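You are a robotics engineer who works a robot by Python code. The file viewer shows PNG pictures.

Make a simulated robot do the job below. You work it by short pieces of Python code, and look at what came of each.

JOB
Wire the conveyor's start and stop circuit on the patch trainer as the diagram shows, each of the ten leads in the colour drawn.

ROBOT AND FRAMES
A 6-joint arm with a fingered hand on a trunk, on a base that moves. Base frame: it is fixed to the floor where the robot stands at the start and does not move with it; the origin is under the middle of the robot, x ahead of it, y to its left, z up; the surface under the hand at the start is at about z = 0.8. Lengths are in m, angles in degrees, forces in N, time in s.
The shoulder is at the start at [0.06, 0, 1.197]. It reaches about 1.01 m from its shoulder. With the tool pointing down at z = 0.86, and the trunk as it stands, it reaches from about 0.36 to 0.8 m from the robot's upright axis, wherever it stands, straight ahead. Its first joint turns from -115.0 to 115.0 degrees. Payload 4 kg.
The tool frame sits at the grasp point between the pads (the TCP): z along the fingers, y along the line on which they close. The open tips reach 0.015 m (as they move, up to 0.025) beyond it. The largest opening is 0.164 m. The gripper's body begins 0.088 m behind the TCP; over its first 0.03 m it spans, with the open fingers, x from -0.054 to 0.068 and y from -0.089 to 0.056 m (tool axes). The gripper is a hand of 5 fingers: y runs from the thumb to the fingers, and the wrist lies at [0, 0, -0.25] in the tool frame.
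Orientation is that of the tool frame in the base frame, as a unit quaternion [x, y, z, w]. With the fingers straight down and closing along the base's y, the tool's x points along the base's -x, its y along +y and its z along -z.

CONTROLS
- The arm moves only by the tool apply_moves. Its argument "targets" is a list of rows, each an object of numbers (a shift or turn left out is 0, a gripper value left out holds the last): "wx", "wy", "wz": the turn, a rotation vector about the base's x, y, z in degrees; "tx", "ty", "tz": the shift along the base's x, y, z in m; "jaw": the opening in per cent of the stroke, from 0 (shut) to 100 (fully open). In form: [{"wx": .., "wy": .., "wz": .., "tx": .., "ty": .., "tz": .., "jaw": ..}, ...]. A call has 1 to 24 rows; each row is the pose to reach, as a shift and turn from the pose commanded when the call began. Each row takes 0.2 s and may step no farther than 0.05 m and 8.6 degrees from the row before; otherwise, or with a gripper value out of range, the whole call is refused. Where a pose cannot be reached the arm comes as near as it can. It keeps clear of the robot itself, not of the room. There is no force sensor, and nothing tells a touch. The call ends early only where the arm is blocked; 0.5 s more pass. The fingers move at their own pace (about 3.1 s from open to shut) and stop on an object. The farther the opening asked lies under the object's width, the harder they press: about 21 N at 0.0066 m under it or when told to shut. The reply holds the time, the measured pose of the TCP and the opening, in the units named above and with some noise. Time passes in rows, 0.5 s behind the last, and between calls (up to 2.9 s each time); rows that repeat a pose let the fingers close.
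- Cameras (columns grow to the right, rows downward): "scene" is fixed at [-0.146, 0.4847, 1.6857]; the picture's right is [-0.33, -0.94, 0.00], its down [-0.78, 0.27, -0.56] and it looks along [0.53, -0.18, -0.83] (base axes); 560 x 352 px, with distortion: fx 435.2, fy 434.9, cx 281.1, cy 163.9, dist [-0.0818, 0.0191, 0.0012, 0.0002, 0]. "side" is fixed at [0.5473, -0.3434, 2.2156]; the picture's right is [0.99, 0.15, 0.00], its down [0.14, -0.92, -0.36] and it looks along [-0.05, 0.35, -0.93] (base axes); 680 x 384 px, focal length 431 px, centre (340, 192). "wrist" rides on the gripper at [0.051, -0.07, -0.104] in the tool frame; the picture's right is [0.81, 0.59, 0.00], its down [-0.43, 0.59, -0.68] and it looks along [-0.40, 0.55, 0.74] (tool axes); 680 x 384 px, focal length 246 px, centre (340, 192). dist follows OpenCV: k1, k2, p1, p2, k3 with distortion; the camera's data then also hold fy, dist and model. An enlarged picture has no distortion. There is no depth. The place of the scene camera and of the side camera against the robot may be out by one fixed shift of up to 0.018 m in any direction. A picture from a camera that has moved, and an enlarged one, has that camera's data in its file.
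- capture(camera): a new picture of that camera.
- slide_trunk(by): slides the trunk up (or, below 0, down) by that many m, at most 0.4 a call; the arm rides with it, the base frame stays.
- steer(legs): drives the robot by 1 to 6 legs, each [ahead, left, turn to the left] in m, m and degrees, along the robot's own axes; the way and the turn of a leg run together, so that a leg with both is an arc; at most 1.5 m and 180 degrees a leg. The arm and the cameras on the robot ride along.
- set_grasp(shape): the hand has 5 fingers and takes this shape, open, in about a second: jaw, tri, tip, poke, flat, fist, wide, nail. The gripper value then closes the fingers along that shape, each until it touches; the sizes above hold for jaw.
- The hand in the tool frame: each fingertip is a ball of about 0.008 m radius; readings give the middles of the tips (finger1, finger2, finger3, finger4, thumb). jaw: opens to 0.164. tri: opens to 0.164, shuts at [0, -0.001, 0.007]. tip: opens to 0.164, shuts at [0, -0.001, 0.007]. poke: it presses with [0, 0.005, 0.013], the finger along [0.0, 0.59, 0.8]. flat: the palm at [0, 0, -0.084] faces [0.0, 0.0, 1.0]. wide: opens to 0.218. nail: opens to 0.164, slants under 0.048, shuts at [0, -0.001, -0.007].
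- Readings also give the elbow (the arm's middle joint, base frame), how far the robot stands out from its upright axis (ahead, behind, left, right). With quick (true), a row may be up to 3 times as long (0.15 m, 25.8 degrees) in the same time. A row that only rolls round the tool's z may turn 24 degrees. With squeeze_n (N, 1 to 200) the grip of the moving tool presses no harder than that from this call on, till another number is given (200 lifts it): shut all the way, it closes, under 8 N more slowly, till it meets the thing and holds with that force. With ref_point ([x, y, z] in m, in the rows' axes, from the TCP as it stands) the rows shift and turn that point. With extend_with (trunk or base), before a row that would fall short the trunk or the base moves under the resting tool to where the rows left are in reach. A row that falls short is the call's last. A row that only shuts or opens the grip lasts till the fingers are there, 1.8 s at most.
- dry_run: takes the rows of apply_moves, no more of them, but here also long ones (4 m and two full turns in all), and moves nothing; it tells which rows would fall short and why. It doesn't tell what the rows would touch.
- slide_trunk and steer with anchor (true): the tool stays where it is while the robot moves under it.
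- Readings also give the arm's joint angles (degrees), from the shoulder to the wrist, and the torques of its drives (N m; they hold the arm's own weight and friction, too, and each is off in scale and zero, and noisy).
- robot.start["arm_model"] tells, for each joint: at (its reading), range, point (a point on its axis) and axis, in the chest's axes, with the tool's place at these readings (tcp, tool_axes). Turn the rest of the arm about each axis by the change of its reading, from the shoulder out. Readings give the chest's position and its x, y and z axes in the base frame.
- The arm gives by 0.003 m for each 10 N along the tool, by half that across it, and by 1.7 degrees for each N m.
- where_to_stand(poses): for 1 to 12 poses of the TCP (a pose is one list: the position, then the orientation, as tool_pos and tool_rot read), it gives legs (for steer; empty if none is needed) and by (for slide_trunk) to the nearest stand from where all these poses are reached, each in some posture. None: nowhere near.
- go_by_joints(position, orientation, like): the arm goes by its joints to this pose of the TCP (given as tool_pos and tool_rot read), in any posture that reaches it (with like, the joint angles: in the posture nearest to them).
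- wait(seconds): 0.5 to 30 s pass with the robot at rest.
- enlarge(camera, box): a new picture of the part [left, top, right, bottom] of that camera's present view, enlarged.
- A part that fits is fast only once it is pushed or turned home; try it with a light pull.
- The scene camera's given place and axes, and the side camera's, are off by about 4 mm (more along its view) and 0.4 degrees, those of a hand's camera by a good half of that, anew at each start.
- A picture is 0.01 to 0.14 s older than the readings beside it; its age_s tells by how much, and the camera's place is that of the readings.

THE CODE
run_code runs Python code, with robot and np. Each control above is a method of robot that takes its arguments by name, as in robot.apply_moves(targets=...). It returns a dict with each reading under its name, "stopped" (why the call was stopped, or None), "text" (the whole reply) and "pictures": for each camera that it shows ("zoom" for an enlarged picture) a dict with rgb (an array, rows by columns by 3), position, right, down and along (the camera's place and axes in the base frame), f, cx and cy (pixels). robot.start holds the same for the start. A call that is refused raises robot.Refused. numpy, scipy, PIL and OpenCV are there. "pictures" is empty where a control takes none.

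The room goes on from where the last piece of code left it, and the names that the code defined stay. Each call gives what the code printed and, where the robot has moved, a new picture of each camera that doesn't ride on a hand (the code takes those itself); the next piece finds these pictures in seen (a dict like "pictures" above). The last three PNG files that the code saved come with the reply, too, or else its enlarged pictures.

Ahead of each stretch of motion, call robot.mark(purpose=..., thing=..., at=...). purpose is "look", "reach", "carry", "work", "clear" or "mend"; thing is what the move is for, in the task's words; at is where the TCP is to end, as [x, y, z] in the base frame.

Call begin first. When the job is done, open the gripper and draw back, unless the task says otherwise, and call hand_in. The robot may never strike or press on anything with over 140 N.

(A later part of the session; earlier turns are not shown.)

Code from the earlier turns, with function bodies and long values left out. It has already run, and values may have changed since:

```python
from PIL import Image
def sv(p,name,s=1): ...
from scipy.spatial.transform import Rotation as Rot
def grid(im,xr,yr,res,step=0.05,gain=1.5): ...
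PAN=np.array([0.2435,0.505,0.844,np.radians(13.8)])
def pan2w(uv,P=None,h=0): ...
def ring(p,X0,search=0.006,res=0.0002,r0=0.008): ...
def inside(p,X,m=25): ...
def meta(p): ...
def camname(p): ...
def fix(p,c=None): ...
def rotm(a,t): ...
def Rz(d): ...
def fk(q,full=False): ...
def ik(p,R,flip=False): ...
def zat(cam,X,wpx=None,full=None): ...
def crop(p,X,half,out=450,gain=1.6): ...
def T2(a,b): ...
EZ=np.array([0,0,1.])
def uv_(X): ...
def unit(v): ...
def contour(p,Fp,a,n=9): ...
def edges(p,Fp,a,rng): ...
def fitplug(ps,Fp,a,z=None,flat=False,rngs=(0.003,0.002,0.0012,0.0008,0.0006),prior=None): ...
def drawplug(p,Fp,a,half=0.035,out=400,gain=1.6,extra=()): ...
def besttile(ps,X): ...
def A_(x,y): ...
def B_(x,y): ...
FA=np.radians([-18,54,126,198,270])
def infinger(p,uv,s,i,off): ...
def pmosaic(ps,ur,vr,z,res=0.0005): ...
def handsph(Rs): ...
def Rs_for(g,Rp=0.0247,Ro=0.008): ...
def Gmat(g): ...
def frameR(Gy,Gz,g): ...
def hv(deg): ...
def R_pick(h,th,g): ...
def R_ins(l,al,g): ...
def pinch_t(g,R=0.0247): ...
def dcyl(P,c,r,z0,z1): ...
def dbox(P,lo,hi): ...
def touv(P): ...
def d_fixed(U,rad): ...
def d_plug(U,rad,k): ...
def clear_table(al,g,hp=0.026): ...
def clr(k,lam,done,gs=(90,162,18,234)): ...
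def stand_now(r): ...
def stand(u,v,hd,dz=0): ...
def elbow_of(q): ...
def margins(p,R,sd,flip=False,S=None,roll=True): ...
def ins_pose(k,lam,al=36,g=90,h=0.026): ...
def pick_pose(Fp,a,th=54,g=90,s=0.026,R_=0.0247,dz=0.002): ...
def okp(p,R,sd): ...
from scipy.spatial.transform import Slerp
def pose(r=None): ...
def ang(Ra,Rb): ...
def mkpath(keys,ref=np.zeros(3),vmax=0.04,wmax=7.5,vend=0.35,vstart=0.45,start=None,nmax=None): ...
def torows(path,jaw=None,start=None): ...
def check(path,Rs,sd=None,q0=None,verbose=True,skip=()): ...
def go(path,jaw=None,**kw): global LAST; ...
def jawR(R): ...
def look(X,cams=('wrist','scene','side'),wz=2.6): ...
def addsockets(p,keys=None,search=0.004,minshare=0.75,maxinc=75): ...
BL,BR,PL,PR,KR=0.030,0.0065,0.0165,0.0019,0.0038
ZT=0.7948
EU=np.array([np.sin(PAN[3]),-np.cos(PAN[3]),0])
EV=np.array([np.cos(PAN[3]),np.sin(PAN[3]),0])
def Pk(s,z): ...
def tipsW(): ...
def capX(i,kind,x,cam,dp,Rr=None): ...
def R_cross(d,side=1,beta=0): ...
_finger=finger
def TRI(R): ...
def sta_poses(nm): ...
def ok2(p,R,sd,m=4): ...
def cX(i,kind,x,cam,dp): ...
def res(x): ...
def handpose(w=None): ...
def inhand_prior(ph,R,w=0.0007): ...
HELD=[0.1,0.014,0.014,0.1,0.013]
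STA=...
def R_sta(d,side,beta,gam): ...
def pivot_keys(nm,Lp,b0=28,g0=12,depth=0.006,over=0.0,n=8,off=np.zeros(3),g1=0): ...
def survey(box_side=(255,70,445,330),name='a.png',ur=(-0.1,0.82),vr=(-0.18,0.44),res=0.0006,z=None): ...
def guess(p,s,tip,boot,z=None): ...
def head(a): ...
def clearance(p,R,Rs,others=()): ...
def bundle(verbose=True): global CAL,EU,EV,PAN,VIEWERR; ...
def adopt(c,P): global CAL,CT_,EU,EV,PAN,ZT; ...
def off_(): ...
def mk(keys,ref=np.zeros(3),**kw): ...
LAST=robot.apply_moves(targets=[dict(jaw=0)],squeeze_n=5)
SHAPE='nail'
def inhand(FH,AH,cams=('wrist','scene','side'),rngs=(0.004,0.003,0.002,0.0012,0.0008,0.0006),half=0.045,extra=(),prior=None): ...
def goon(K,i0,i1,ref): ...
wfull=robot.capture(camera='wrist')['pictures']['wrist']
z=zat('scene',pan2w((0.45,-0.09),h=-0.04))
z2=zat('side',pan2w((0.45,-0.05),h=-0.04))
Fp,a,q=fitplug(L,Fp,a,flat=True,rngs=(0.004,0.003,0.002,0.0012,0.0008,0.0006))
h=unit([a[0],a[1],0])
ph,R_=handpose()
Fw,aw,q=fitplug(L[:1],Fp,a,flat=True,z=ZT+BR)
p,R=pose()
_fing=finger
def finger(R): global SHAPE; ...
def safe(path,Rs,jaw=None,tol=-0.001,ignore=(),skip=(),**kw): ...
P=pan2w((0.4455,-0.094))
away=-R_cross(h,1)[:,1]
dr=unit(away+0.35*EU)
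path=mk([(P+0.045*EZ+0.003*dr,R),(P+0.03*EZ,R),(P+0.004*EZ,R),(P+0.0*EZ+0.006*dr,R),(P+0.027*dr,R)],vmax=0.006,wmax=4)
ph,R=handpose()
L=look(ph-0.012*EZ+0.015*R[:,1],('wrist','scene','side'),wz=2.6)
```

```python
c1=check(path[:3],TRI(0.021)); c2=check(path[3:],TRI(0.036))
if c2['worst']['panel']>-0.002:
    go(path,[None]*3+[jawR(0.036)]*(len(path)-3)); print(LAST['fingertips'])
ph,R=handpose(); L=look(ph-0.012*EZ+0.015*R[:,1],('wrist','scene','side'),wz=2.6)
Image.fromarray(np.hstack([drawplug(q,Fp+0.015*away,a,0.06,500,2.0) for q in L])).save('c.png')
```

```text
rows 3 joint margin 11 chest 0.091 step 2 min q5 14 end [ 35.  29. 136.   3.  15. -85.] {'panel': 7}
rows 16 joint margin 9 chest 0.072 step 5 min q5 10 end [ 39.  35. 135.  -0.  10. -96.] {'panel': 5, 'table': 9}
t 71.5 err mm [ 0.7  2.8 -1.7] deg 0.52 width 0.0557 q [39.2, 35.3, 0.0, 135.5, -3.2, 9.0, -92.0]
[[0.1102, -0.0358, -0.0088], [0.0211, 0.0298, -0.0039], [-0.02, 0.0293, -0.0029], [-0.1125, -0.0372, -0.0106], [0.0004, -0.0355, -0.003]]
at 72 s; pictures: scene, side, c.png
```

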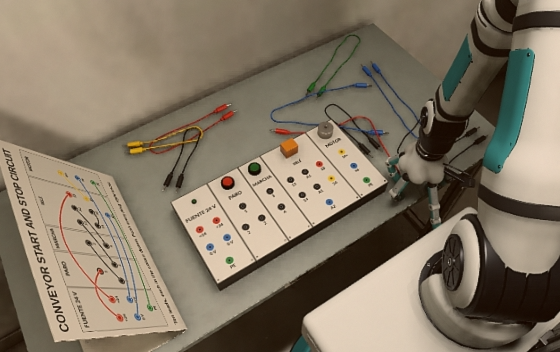

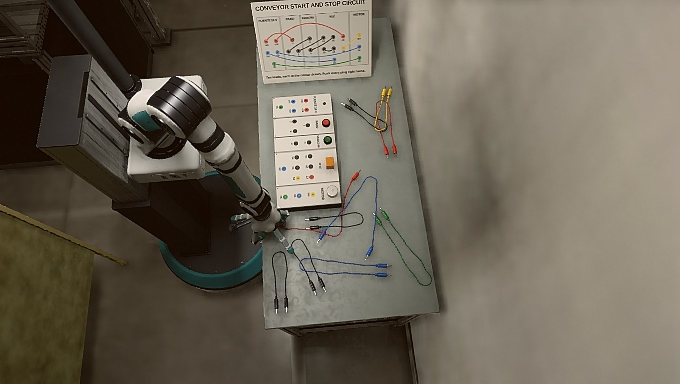

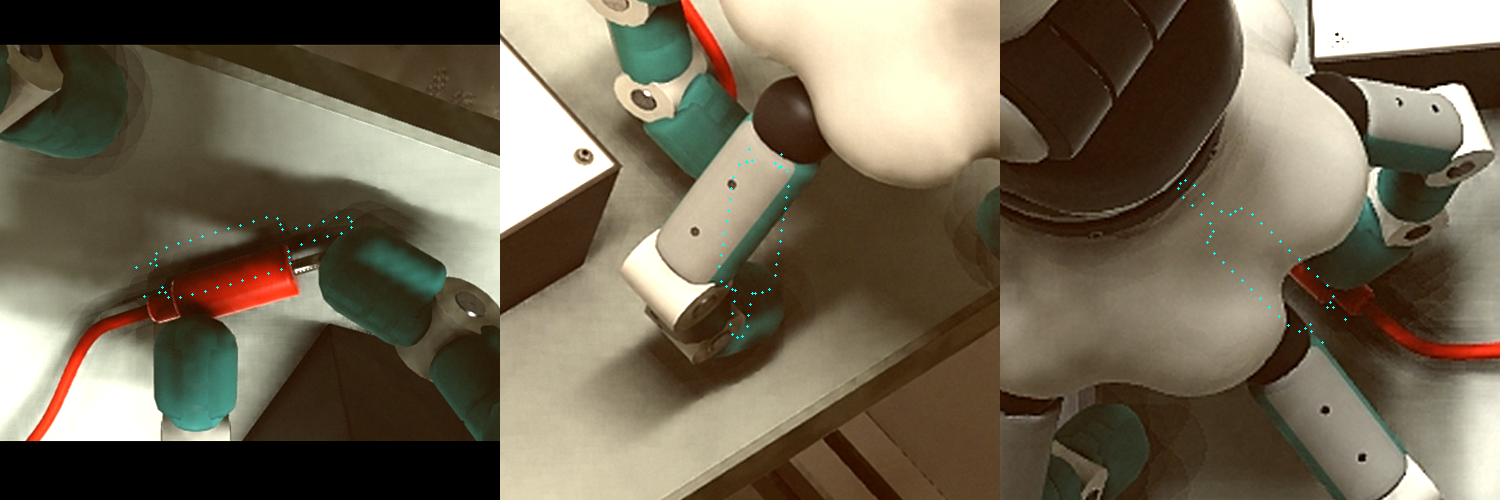

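```python
Fq,aq,q=fitplug([L[0],L[2]],Fp+0.007*away,a,flat=True,z=ZT+BR,rngs=(0.004,0.003,0.002,0.0012,0.0008,0.0006)); print(uv_(Fq),head(aq),q)
Image.fromarray(np.hstack([drawplug(q,Fq,aq,0.06,500,2.0) for q in L])).save('c.png')
def finger(R):
    M=np.array([0.045,-0.085])
    if R<0.095:
        if SHAPE=='nail':
            t=np.clip((R-0.032)/0.012,0,1); T=np.array([R,-0.007+0.014*t]); an=np.radians(74*(1-t)+t*(46-55*(R-0.029)/0.061)); D=T+0.0203*np.array([np.sin(an),-np.cos(an)])
        else: f=_finger(R); T,D=f[0][0],f[2][0]
        d=np.linalg.norm(D-M); e=(D-M)/d; d=min(d,0.0839)
        al=(0.05**2-0.034**2+d*d)/(2*d); P=M+al*e+np.sqrt(max(0.05**2-al*al,0))*np.array([e[1],-e[0]])
    elif R<0.11: T=np.array([0.099,0.003]); D=np.array([0.094,-0.016]); P=np.array([0.079,-0.047])
    else: T=np.array([0.1165,-0.009]); D=np.array([0.1085,-0.0275]); P=np.array([0.087,-0.056])
    return [(T,0.0105),((T+D)/2,0.010),(D,0.009),(D*2/3+P/3,0.009),(D/3+P*2/3,0.0095),(P,0.0105),(P*2/3+M/3,0.0105),(P/3+M*2/3,0.0105),(M,0.011)]
h=unit([aq[0],aq[1],0])
for dy in (0,6,12):
    R=R_cross(Rz(dy)@h,1); aw_=-R[:,1]; P=Fq-0.018*h; P[2]=ZT+0.004
    print(dy,[clearance(P+dz*EZ+da*aw_,R,TRI(0.021)) for dz,da in ((0.02,0.001),(0.009,0.002),(0.005,0.007),(0,0.012))])
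```

```text
[ 0.4363 -0.0966  0.8019] -138.830718132743 (36, 40)
0 [{'panel': (-11, 11)}, {'panel': (-12, 13), 'table': (10, 9)}, {'panel': (-10, 13), 'table': (6, 9)}, {'panel': (-9, 14), 'table': (1, 9)}]
6 [{'panel': (-7, 12)}, {'panel': (-8, 13), 'table': (10, 9)}, {'panel': (-6, 14), 'table': (6, 9)}, {'panel': (-3, 14), 'table': (1, 9)}]
12 [{'panel': (-2, 12)}, {'panel': (-2, 13), 'table': (10, 9)}, {'panel': (0, 14), 'table': (6, 9)}, {'panel': (2, 14), 'table': (1, 9)}]
at 72 s; pictures: c.png
```

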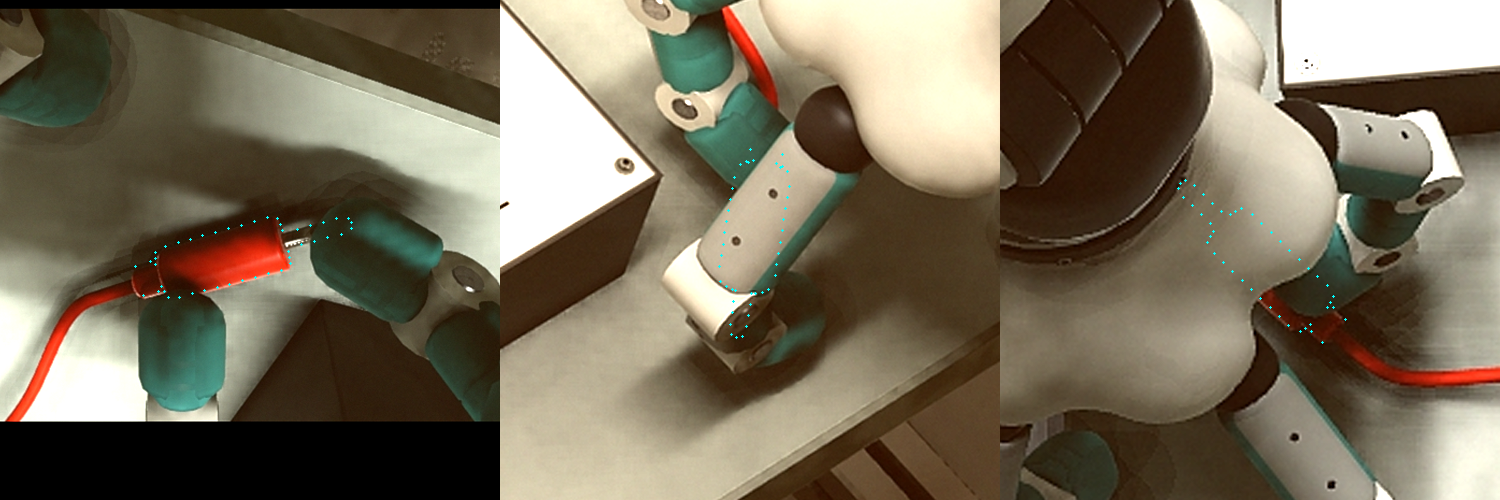

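```python
ph,R=handpose(); R=R_cross(hv(-122),1)
P=pan2w((0.4515,-0.0955)); P[2]=ZT+0.0105
tips=np.array([[np.cos(x),np.sin(x),0] for x in FA[[1,2,4]]])*0.036@R.T+P
print(np.round((tips-Fq)@np.cross(h,EZ)*1000),np.round((Fq-tips)@h*1000))
path=mk([(P+0.008*EZ+0.001*dr,R),(P+0.002*EZ+0.001*dr,R),(P+0.007*dr,R),(P+0.025*dr,R)],vmax=0.007,wmax=4)
safe(path,TRI(0.036),tol=-0.002); print(LAST['fingertips'])
ph,R=handpose(); L=look(ph-0.004*EZ+0.015*R[:,1],('wrist','scene','side'),wz=2.6)
Image.fromarray(np.hstack([drawplug(q,Fq+0.015*away,aq,0.06,500,2.0) for q in L])).save('c.png')
```

```text
[ 13.  25. -44.] [-17.  24.  23.]
rows 9 joint margin 12 chest 0.073 step 1 min q5 8 end [ 40.  37. 134.   0.   9. -98.] {'panel': 5, 'table': 7}
t 73.9 err mm [-0.3 -1.7 -0.1] deg 0.11 width 0.0558 q [40.6, 37.2, 0.0, 134.1, 0.0, 8.7, -98.8]
[[0.1102, -0.0358, -0.0088], [0.0211, 0.0298, -0.003], [-0.0222, 0.0293, -0.0029], [-0.1125, -0.0372, -0.0106], [0.0004, -0.0355, -0.003]]
at 74 s; pictures: scene, side, c.png
```

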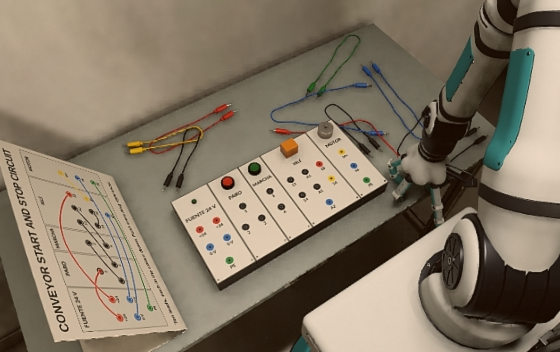

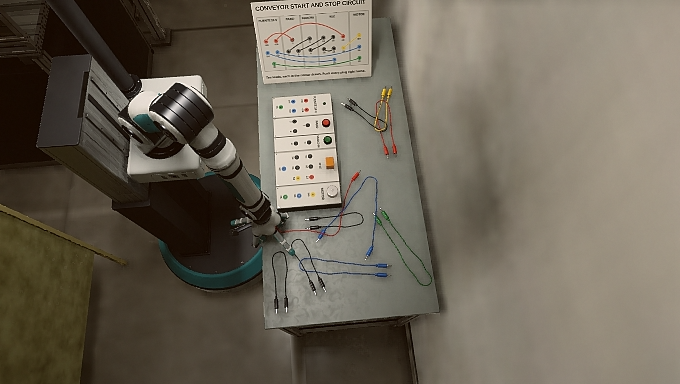

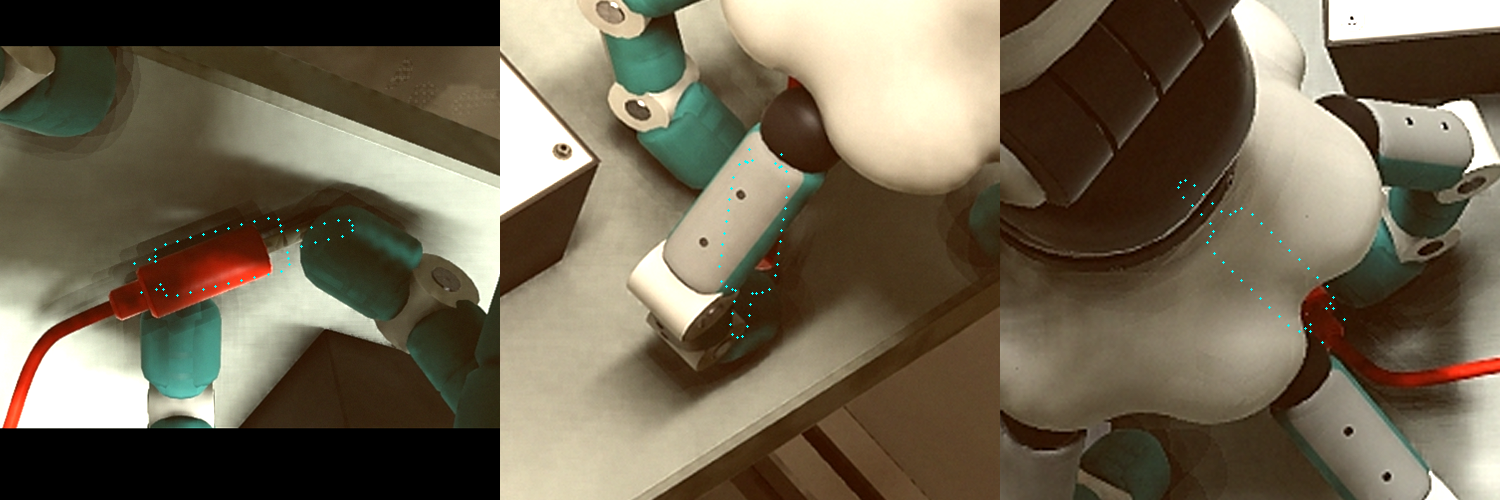

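```python
wfull=robot.capture(camera='wrist')['pictures']['wrist']
z=zat('wrist',Fq+0.015*away-0.012*aq,130,wfull); sv({'rgb':np.clip((z['rgb']/255.)**0.7*330,0,255)},'a.png',2)
Fr,ar,q=fitplug([z,L[2]],Fq+0.014*away-0.005*aq,aq,rngs=(0.004,0.003,0.002,0.0012,0.0008,0.0006)); print(uv_(Fr),head(ar),'slope',np.degrees(np.arcsin(-ar[2])),q,Fr[2]-ZT)
Fr2,ar2,q=fitplug([z],Fr,ar,flat=True,z=ZT+BR); print(uv_(Fr2),head(ar2),q)
Image.fromarray(np.hstack([drawplug(z,Fr,ar,0.035,500,2.0),drawplug(z,Fr2,ar2,0.035,500,2.0),drawplug(L[2],Fr,ar,0.035,500,2.0)])).save('c.png')
```

```text
[ 0.4502 -0.1057  0.8031] -140.83670620385763 slope 13.337844119843933 (40, 49) 0.007714392986303942
[ 0.4498 -0.1045  0.8019] -139.3311599655729 (40, 43)
at 74 s; pictures: a.png, c.png
```

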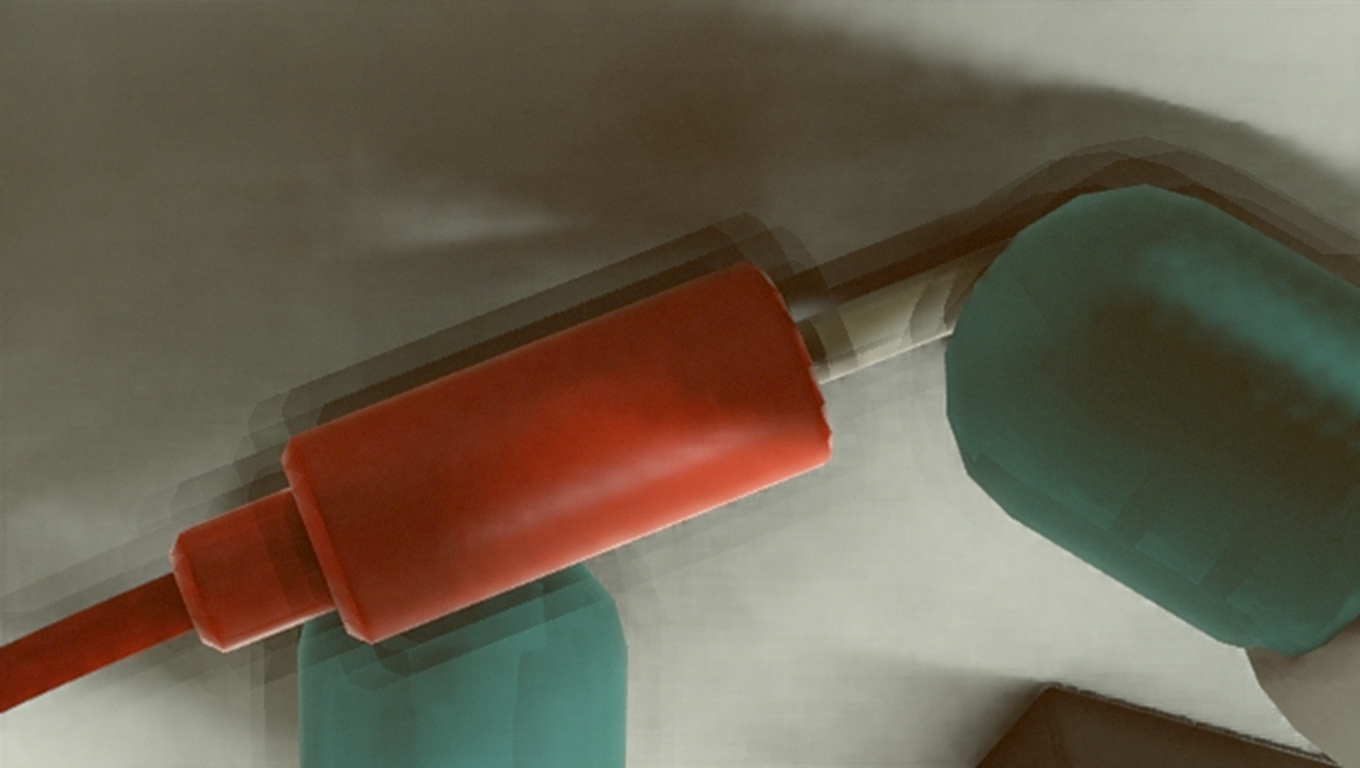

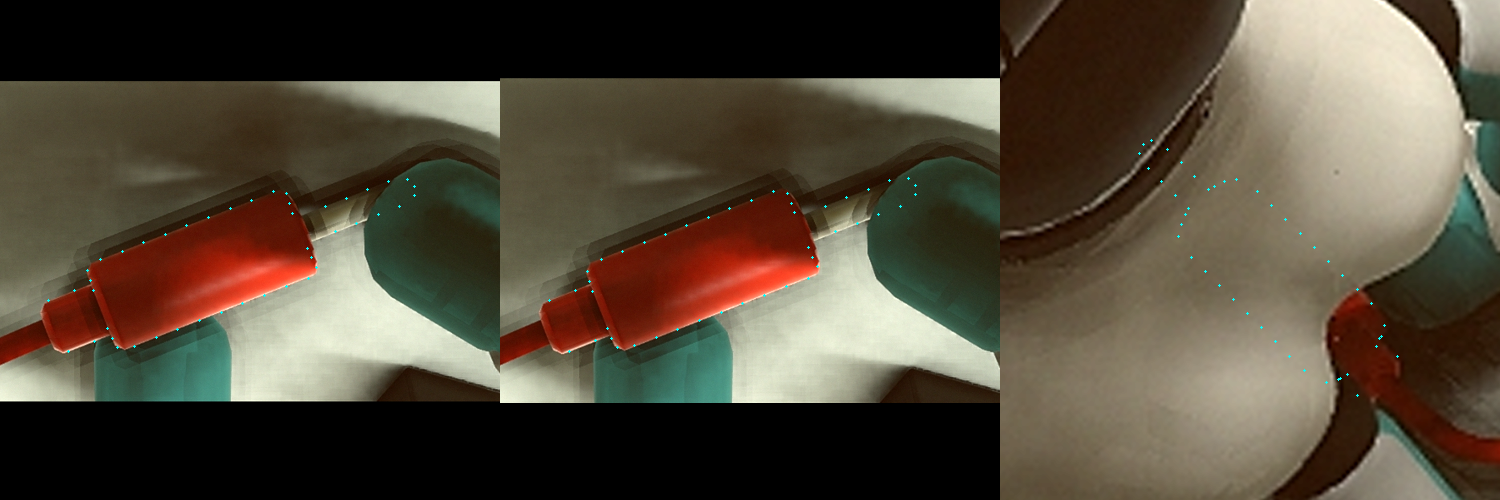

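```python
Fp,a=Fr2,ar2; h=unit([a[0],a[1],0]); R=R_cross(Rz(3)@h,1); away=-R[:,1]
P=Fp-0.019*h; P[2]=ZT+0.004
print([clearance(P+dz*EZ+da*away,R,TRI(0.021)) for dz,da in ((0.02,0.001),(0.009,0.002),(0.005,0.004),(0,0.006))])
ph,R0=handpose()
path=mk([(ph+0.012*EZ-0.002*dr,R0),(P+0.02*EZ+0.002*away,R)],vmax=0.006,wmax=4)
n=len(path); c=check(path,TRI(0.026))
if c['worst']['panel']>-0.002: go(path,[None]*2+[15.5]*(n-2))
ph,R_=handpose(); L=look(Fp-0.01*a,('wrist','scene'),wz=3.2)
Fw,aw,q=fitplug(L[:1],Fp,a,flat=True,z=ZT+BR,rngs=(0.004,0.003,0.002,0.0012,0.0008,0.0006)); print('plug in hand',R_.T@(Fw-0.019*aw-ph),R_.T@aw,q,uv_(Fw),head(aw))
Image.fromarray(np.hstack([drawplug(q,Fw,aw,0.05,500,2.0) for q in L])).save('c.png')
```

```text
[{'panel': (-3, 12)}, {'panel': (-4, 13), 'table': (10, 9)}, {'panel': (-4, 14), 'table': (6, 9)}, {'panel': (-3, 14), 'table': (1, 9)}]
rows 8 joint margin 12 chest 0.072 step 4 min q5 9 end [ 37.  35. 134.   0.  11. -81.] {'panel': -1, 'table': 14}
t 76.0 err mm [-1.3  2.8 -1.4] deg 0.57 width 0.0247 q [37.3, 35.3, 0.0, 133.7, -2.1, 11.3, -79.1]
plug in hand [-0.0044  0.0062  0.0167] [ 0.9996 -0.0296  0.0035] (39, 44) [ 0.449  -0.0994  0.8019] -134.63680408575888
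at 76 s; pictures: scene, side, c.png
```

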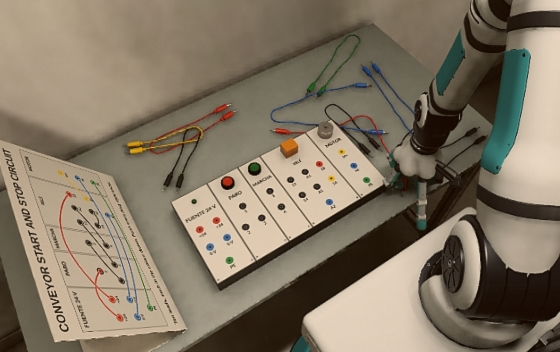

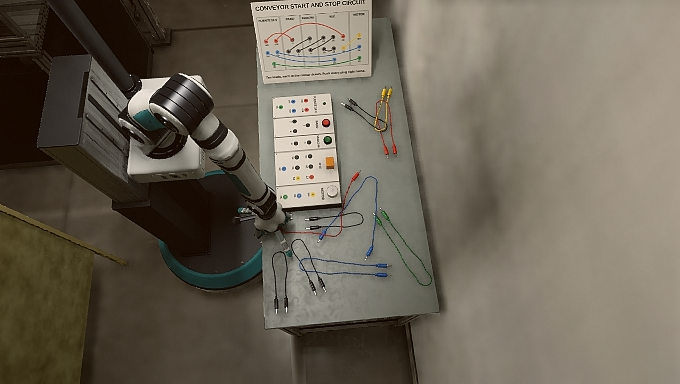

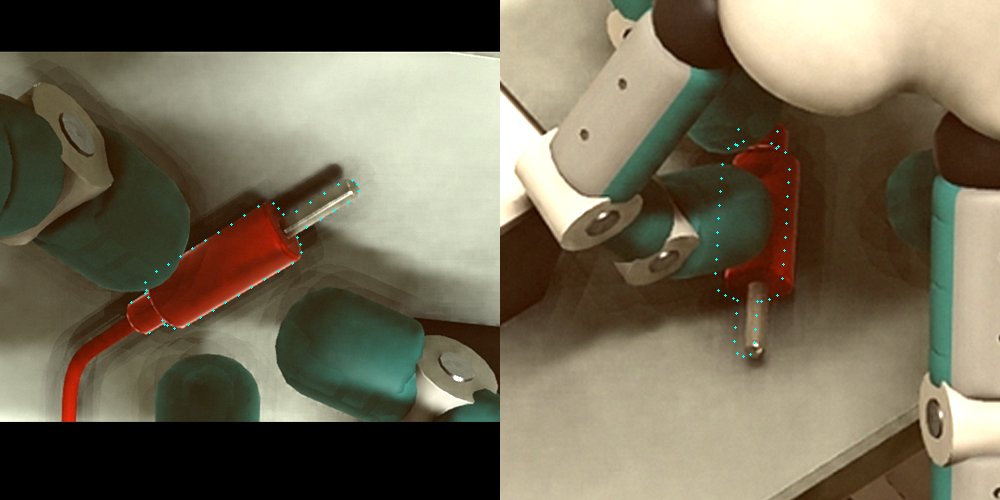

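```python
Fs,as_,q=fitplug(L[1:2],Fw,aw,flat=True,z=ZT+BR,rngs=(0.004,0.003,0.002,0.0012,0.0008,0.0006)); print(uv_(Fs),head(as_),q)
cw=fix(L[0])['position']; dv=unit(Fw-cw); Fm=cw+dv*((Fs-cw)@dv); print('in hand',R_.T@(Fm-0.019*aw-ph))
h=unit([aw[0],aw[1],0]); R=R_cross(Rz(6)@h,1); away=-R[:,1]
P=Fm-0.0185*h; P[2]=Fm[2]-BR+0.0035
path=mk([(P+0.013*EZ+0.001*away,R),(P+0.006*EZ+0.002*away,R),(P+0.004*away,R)],vmax=0.005,wmax=3)
if safe(path,TRI(0.0205),tol=-0.003,ignore=('table',)):
    print(LAST['fingertips'],handpose()[0][2]-ZT); ims=[]
    for w in (0.015,0.0115,0.008):
        LAST=robot.apply_moves(targets=[dict(jaw=w/0.164*100)]); print(w,LAST['gripper_width'],LAST['fingertips'],LAST['clock'])
        ph,R=handpose(); ims.append(crop(look(ph,('wrist',),wz=3.5)[0],ph,0.04,500,2.2)[0])
    Image.fromarray(np.hstack(ims)).save('c.png')
```

```text
[ 0.4495 -0.1019  0.8019] -134.95972300228752 (30, 32)
in hand [-0.0041  0.0055  0.0155]
rows 8 joint margin 13 chest 0.089 step 4 min q5 9 end [ 37.  39. 132.   0.   9. -89.] {'panel': -1, 'table': 5}
t 77.9 err mm [ 1.  -1.9  1. ] deg 0.49 width 0.0252 q [37.5, 38.8, 0.0, 132.2, 0.2, 8.5, -89.2]
[[0.1125, -0.0371, -0.0103], [0.0129, 0.0164, -0.0085], [-0.0116, 0.0171, -0.0073], [-0.1134, -0.0363, -0.0103], [-0.0001, -0.0211, -0.0072]] 0.0038845492430705786
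0.015 0.0146 [[0.1109, -0.0362, -0.0087], [0.0087, 0.0115, -0.0078], [-0.0086, 0.0118, -0.0075], [-0.1134, -0.0363, -0.0103], [-0.0005, -0.0151, -0.0072]] 79.1
0.0115 0.0126 [[0.1091, -0.0352, -0.0074], [0.008, 0.011, -0.0077], [-0.0085, 0.0109, -0.0077], [-0.109, -0.0351, -0.0071], [0.0001, -0.0128, -0.0084]] 79.9
0.008 0.0112 [[0.0949, -0.031, 0.003], [0.007, 0.0126, -0.0077], [-0.0068, 0.0105, -0.0061], [-0.1042, -0.0339, -0.0029], [0.0001, -0.0128, -0.0084]] 82.2
at 82 s; pictures: scene, side, c.png
```

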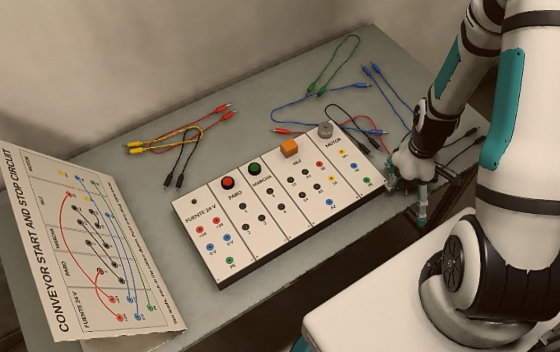

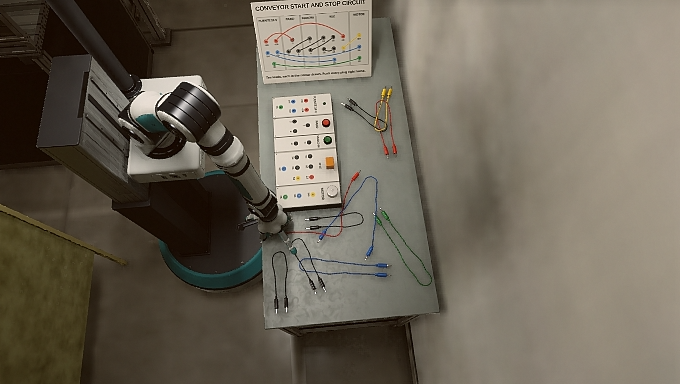

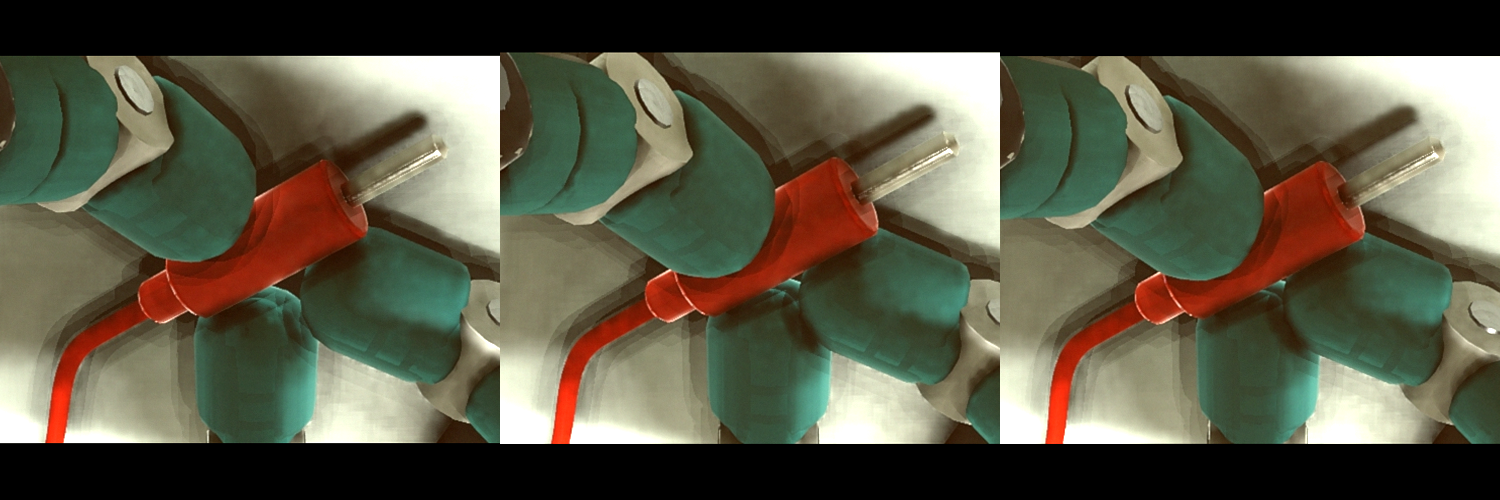

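```python
robot.mark(purpose='work',thing='red plug, turn upright at the panel corner',at=[float(x) for x in pan2w((0.425,-0.068),h=0.022)])
def d_fixed(U,rad):
    zp=PAN[2]; o={}
    o['button']=np.minimum(dcyl(U,(0.105,0.115),0.016,zp,zp+0.018),dcyl(U,(0.175,0.115),0.016,zp,zp+0.018))-rad
    o['lamp']=dcyl(U,(0.02,0.115),0.006,zp,zp+0.008)-rad
    o['relay']=dbox(U,(0.254,0.101,zp),(0.288,0.129,zp+0.031))-rad
    o['motor']=np.minimum(dcyl(U,(0.376,0.115),0.019,zp,zp+0.024),dcyl(U,(0.376,0.115),0.003,zp,zp+0.035))-rad
    o['wall']=0.436-U[:,1]-rad
    n=unit([0.262,0,0.153]); dd=(U-np.array([-0.113,0,0.80]))@n
    o['diagram']=np.maximum.reduce([dd,U[:,2]-1.066,U[:,1]-0.31,-0.115-U[:,1]])-rad
    o['panel']=dbox(U,(-0.0245,-0.0772,0.7),(0.415,0.1415,zp))-rad
    o['table']=dbox(U,(-0.42,-0.137,0.7),(0.80,0.42,ZT))-rad
    return o
STA['NR']=((0.415,-0.0675),180,1)
d=hv(180); ref=np.array([0,-0.001,-0.002]); Lp=0.0345; K=pivot_keys('NR',Lp,b0=19,g0=2,depth=0.007,n=19)
ph,R=handpose(); Rm=Slerp([0,1],Rot.from_matrix([R,K[0][1]]))(0.55).as_matrix()
path=mk([(ph+R@ref+0.018*EZ+0.004*EU,R),(K[0][0]-0.02*d-0.012*EV+0.002*EZ,Rm),(K[0][0]-0.005*d+0.001*EZ,K[0][1])],ref,vmax=0.012,wmax=7)
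safe(path,HELD,jaw=2.5,tol=-0.003,ignore=('table',),squeeze_n=3); print(LAST['fingertips'])
ph,R=handpose()
FH,AH,F3,a3,L,im=inhand(np.array([0.018,-0.002,-0.002]),np.array([1.,0,0]),extra=[pan2w((0.415,-0.077))],prior=inhand_prior(ph-0.0015*R[:,1],R,0.0003)); Image.fromarray(im).save('c.png')
```

```text
rows 12 joint margin 9 chest 0.091 step 25 min q5 9 end [ 21.  33. 137. -74.  19.  51.] {'panel': 2, 'table': 1}
t 85.3 err mm [ 0.8  0.6 -1.6] deg 0.33 width 0.0111 q [21.5, 32.7, 0.0, 136.6, -74.0, 18.8, 50.4]
[[0.0995, -0.0323, -0.0008], [0.0072, 0.0111, -0.0066], [-0.0068, 0.0105, -0.0061], [-0.1008, -0.0329, -0.0022], [0.0001, -0.0128, -0.0084]]
front [18.5787 -3.3261 -3.1402] axis [ 0.9962 -0.0655 -0.0576] psi -3 (54, 65) tip [ 0.4204 -0.0696] -6.5 mm over the panel
at 85 s; pictures: scene, side, c.png
```

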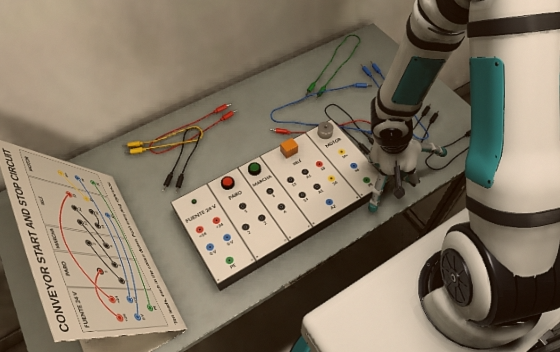

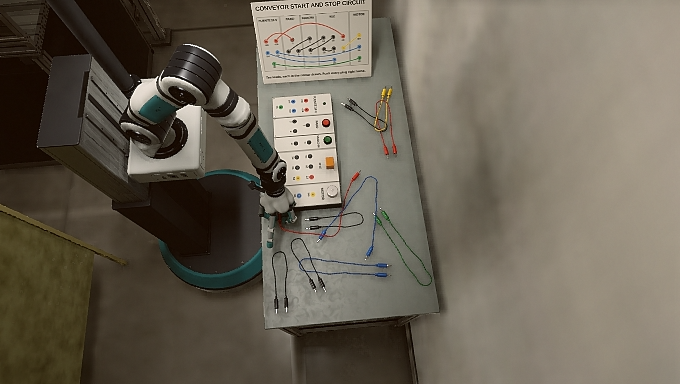

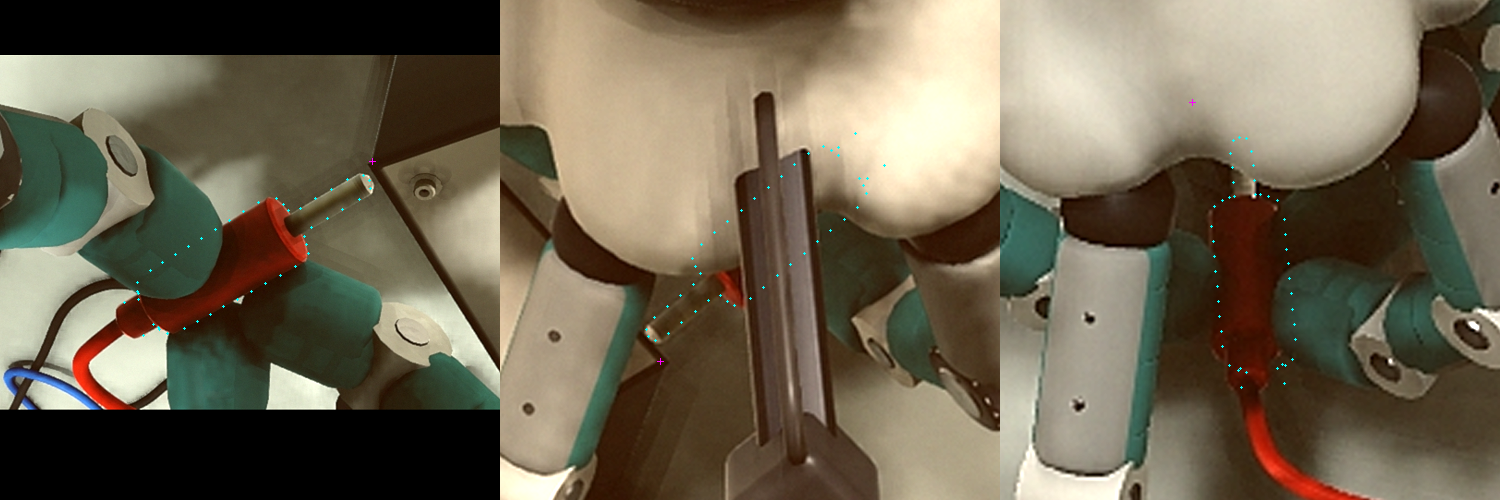

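```python
CT_=np.array([0.0517,-0.0708,-0.1065])
p,R=pose(); ref=np.array([0,-0.0015,-0.003]); Lp=0.035
K=pivot_keys('NR',Lp,b0=19,g0=2,n=19); tipdes=pan2w((0.4140,-0.067),h=-0.0075)
off=(p+R@ref+(tipdes-(F3+PL*a3)))-K[0][0]; K=[(P_+off,R_1) for P_,R_1 in K]
go(mkpath(K[:12],ref,vmax=0.004,wmax=3)); print(LAST['fingertips'],LAST['gripper_width'])
ah=np.array([np.cos(0.93),0,np.sin(0.93)]); ph,R=handpose()
FH1,AH1,F3,a3,L,im=inhand(ref+0.0185*ah-np.array([0.001,0,0]),ah,prior=inhand_prior(ph-0.001*R[:,1],R,0.0005)); print('centre',(FH1-0.0185*AH1)*1000); Image.fromarray(im).save('c.png')
```

```text
t 87.6 err mm [ 0.7 -1.   0.9] deg 0.38 width 0.0112 q [25.6, 27.7, 0.0, 136.4, -26.9, 15.0, -0.2]
[[0.1008, -0.0323, -0.0013], [0.0063, 0.0097, -0.0089], [-0.0074, 0.011, -0.0071], [-0.1008, -0.0329, -0.0022], [0.0001, -0.0128, -0.0084]] 0.0112
front [ 7.4908  0.702  14.6956] axis [0.5853 0.1116 0.8031] psi 54 (41, 67) tip [ 0.4187 -0.0615] -10.8 mm over the panel
centre [-3.3367 -1.362  -0.1622]
at 88 s; pictures: scene, side, c.png
```

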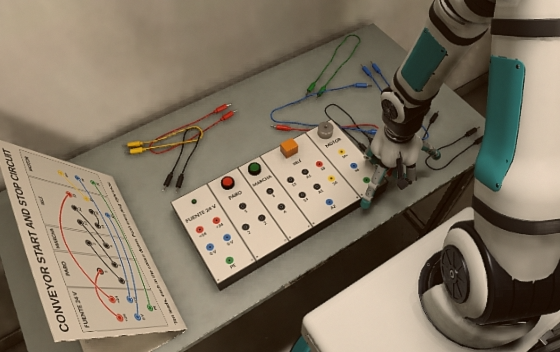

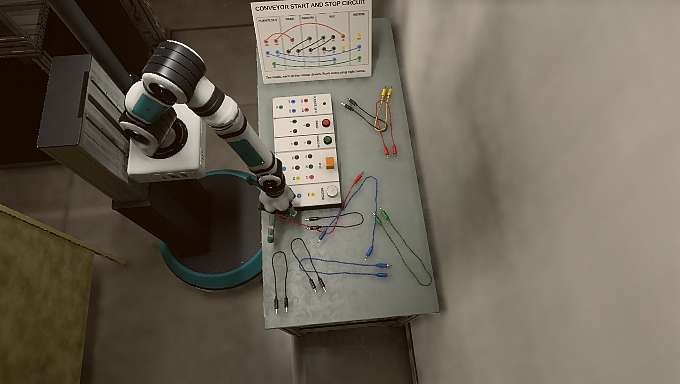

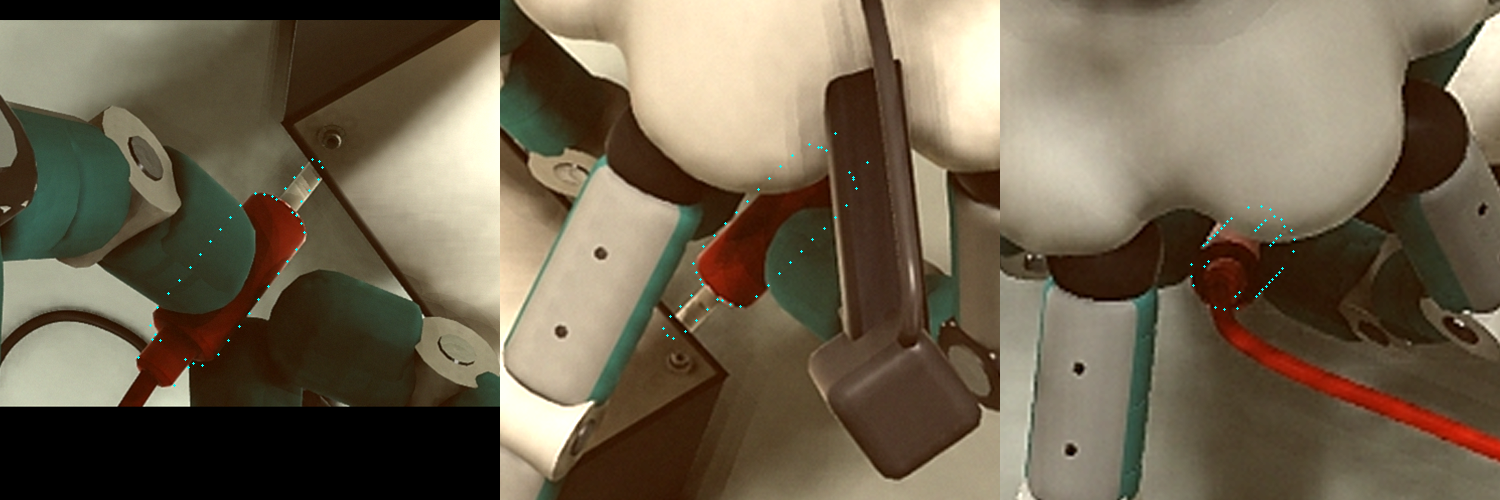

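```python
robot.mark(purpose='mend',thing='red lead, first plug',at=[float(x) for x in pan2w((0.51,-0.08),h=-0.04)])
d2=hv(-160); R=R_cross(d2,1); T=pan2w((0.478,-0.095)); T[2]=ZT+0.002
ref=np.array([-0.002,-0.0015,-0.002]); ph,R0=handpose(); keys=[(ph+R0@ref+0.015*EU+0.004*EZ,R0)]
for sl in (54,40,25,12):
    s_=np.radians(sl); P_=T-0.033*(np.cos(s_)*d2-np.sin(s_)*EZ)
    if sl==54: keys.append((P_+0.015*EZ-0.008*EU,R))
    keys.append((P_,R))
path=mk(keys,ref,vmax=0.012,wmax=6)
if safe(path,HELD,tol=-0.004,ignore=('table',)):
    print(LAST['fingertips'],LAST['gripper_width'])
    p,R=pose(); R2=R_cross(hv(-178),1)
    path=mkpath([(p,R),(p+0.018*EZ-0.010*d2,R2)],vmax=0.006,wmax=5); path=[(p,R)]*2+path
    go(path,16,squeeze_n=5); print(LAST['fingertips'])
ph,R=handpose(); L=look(T-0.03*d2,wz=2.8)
Image.fromarray(np.hstack([drawplug(q,T-PL*d2+0.0045*EZ,d2,0.06,500,2.0) for q in L])).save('c.png')
```

```text
rows 12 joint margin 11 chest 0.095 step 15 min q5 13 end [ 41.  40. 127.   0.  13. -62.] {'panel': 9, 'table': -3}
t 90.3 err mm [-2.5  1.1  2.5] deg 0.55 width 0.012 q [41.4, 39.6, 0.0, 127.5, -0.2, 12.8, -61.0]
[[0.1008, -0.0323, -0.0013], [0.0068, 0.0085, -0.01], [-0.0072, 0.011, -0.0073], [-0.1008, -0.0329, -0.0022], [0.0001, -0.0128, -0.0084]] 0.012
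t 93.1 err mm [ 1.  -2.5 -0.3] deg 0.69 width 0.0267 q [41.9, 37.3, 0.0, 126.9, -0.8, 15.6, -44.0]
[[0.1118, -0.0373, -0.0099], [0.0132, 0.0167, -0.008], [-0.0115, 0.0166, -0.0068], [-0.1074, -0.0349, -0.0059], [0.0008, -0.0218, -0.0082]]
at 93 s; pictures: scene, side, c.png
```

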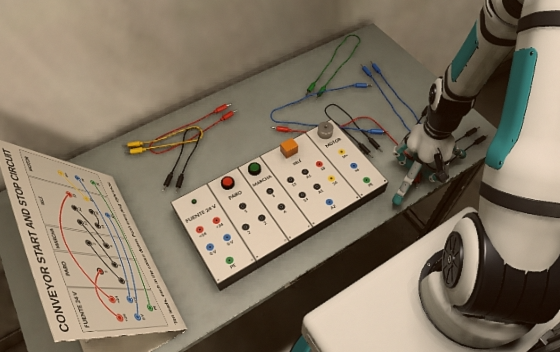

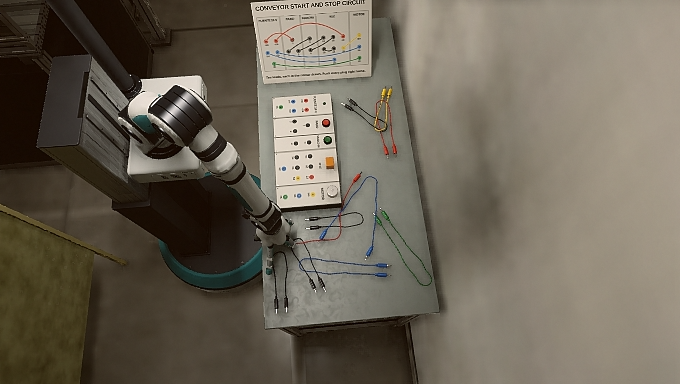

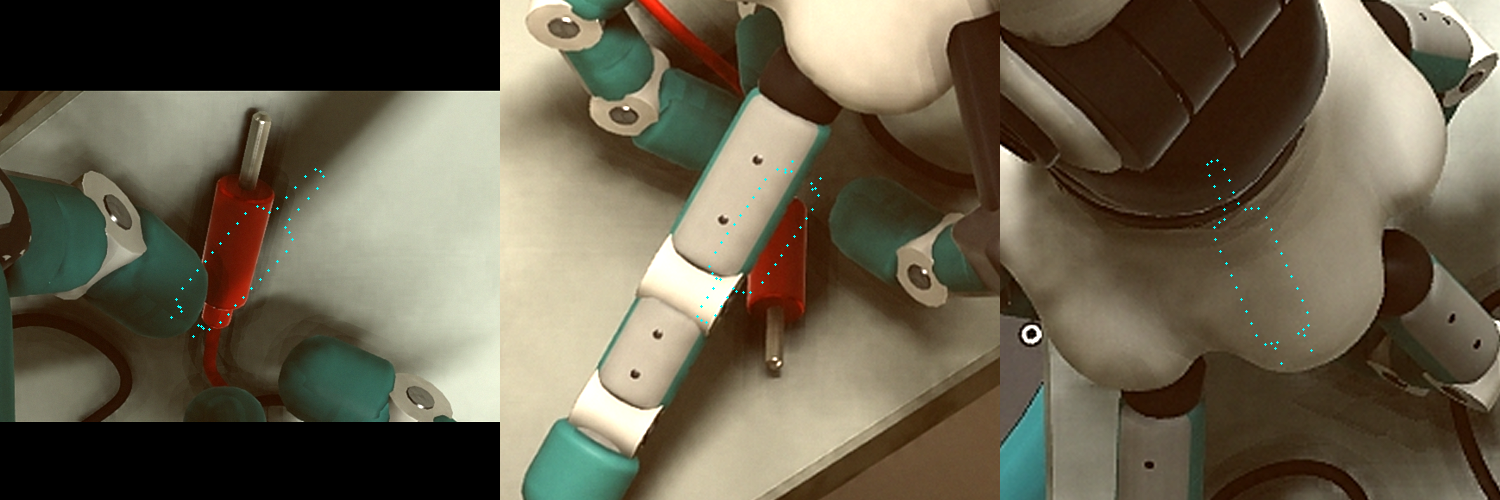

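```python
def R_ch(d,side=1,beta=0,gam=0): return R_sta(d,side,beta,gam)@Rz(18*side)
def ax_t(side): return np.array([side*np.cos(np.radians(18)),-np.sin(np.radians(18)),0])
def cropinv(p,X,half,out): return np.linalg.inv(np.vstack([crop(p,X,half,out)[1],[0,0,1]]))
Mi=cropinv(L[1],T-PL*d2+0.0045*EZ-0.008*d2,0.06,500)
t_=(Mi@np.array([275,372,1]))[:2]; b_=(Mi@np.array([278,200,1]))[:2]
Fp,a=guess(L[1],1,t_,b_)
def locate(Fp,a,half=0.06,wz=2.8,extra=()):
    """a plug lying on the table: its place in the world, and as the wrist camera sees it"""
    L=look(Fp-0.012*a,wz=wz); big=(0.005,0.004,0.003,0.002,0.0012,0.0008,0.0006)
    Fw,aw,qw=fitplug(L[:1],Fp,a,flat=True,z=Fp[2],rngs=big)
    Fs,as_,qs=fitplug(L[1:],Fw,aw,flat=True,z=Fp[2],rngs=big[1:])
    cw=fix(L[0])['position']; dv=unit(Fw-cw); Fm=cw+dv*((Fs-cw)@dv) if qs[0]>22 and np.linalg.norm(Fs-Fw)<0.005 else Fw
    print('plug',uv_(Fs)[:2],'heading %.0f'%head(aw),qw,qs,'wrist-fixed mm',np.round((Fw-Fs)*1000,1))
    return Fm,aw,L
Fm,aw,L=locate(Fp,a); h=unit([aw[0],aw[1],0]); R=R_ch(h,1)
P=Fm-0.029*h; P[2]=Fm[2]-BR+0.0035
def ring_pts(P,R,Rr,z=-0.007): return [P+R@np.array([r_*np.cos(x),r_*np.sin(x),z]) for x in FA[[1,2,4]] for r_ in (Rr,Rr+0.02)]
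z=zat('scene',P); 
Image.fromarray(np.hstack([drawplug(q,Fm,aw,0.06,520,2.0,extra=ring_pts(P,R,0.02)) for q in L])).save('c.png')
print(clearance(P,R,TRI(0.02)),uv_(P))
```

```text
plug [ 0.493  -0.1042] heading -134 (37, 38) (35, 38) wrist-fixed mm [2.6 0.7 0. ]
{'table': (1, 9)} [ 0.5129 -0.0811  0.7998]
at 93 s; pictures: c.png
```

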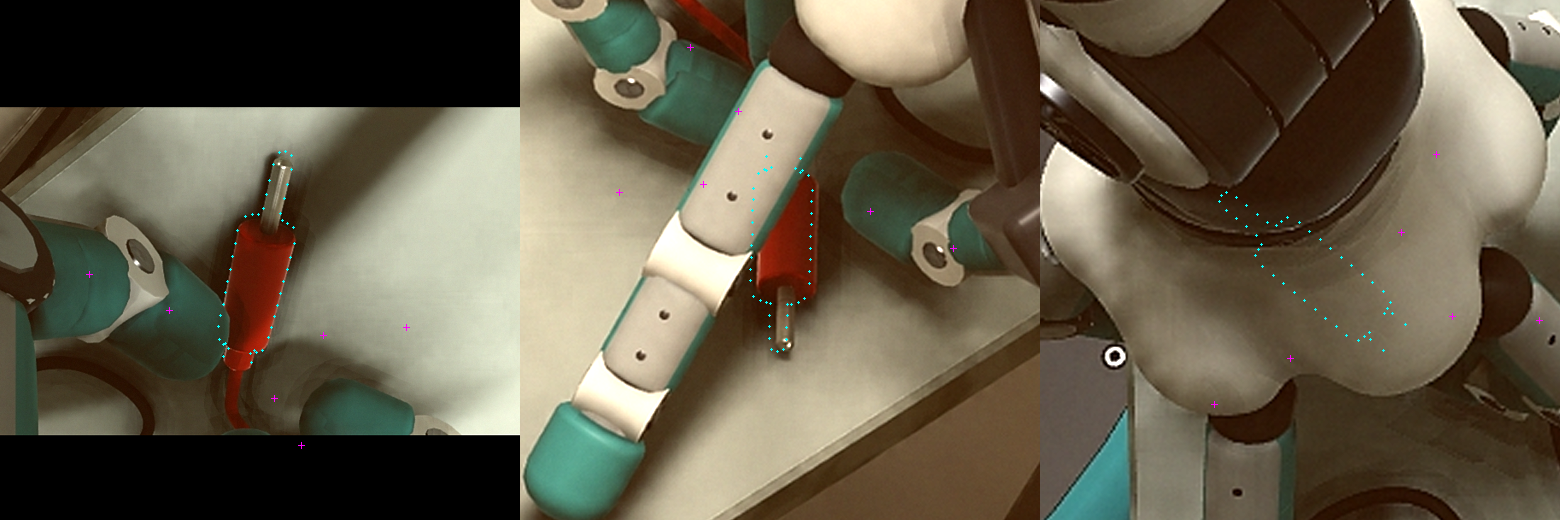

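```python
P=P+0.001*R[:,1]
path=mk([(P+0.014*EZ,R),(P+0.005*EZ,R),(P,R)],vmax=0.006,wmax=6)
if safe(path,TRI(0.021),tol=-0.004,ignore=('table',)):
    print(LAST['fingertips'],handpose()[0][2]-ZT); ph,R=handpose(); ims=[drawplug(look(ph,('wrist',),wz=3.5)[0],Fm,aw,0.045,500,2.2)]
    LAST=robot.apply_moves(targets=[dict(jaw=0)],squeeze_n=3); print(LAST['gripper_width'],LAST['fingertips'],LAST['clock'])
    ph,R=handpose(); ims.append(drawplug(look(ph,('wrist',),wz=3.5)[0],Fm,aw,0.045,500,2.2))
    Image.fromarray(np.hstack(ims)).save('c.png')
```

```text
rows 9 joint margin 20 chest 0.107 step 6 min q5 13 end [ 42.  41. 126.   0.  13. -70.] {'table': 6}
t 95.4 err mm [ 1.9  3.  -1.7] deg 0.26 width 0.0267 q [41.7, 40.9, 0.0, 125.6, -0.1, 13.7, -69.5]
[[0.1118, -0.0373, -0.0099], [0.0132, 0.0167, -0.008], [-0.0115, 0.0166, -0.0068], [-0.108, -0.0349, -0.0074], [0.0008, -0.0218, -0.0082]] 0.0032773018722970226
0.0092 [[0.109, -0.0366, -0.0073], [0.0074, 0.0098, -0.0073], [-0.007, 0.0099, -0.0081], [-0.109, -0.0346, -0.0069], [0.0009, -0.0137, -0.0066]] 96.7
at 97 s; pictures: scene, side, c.png
```

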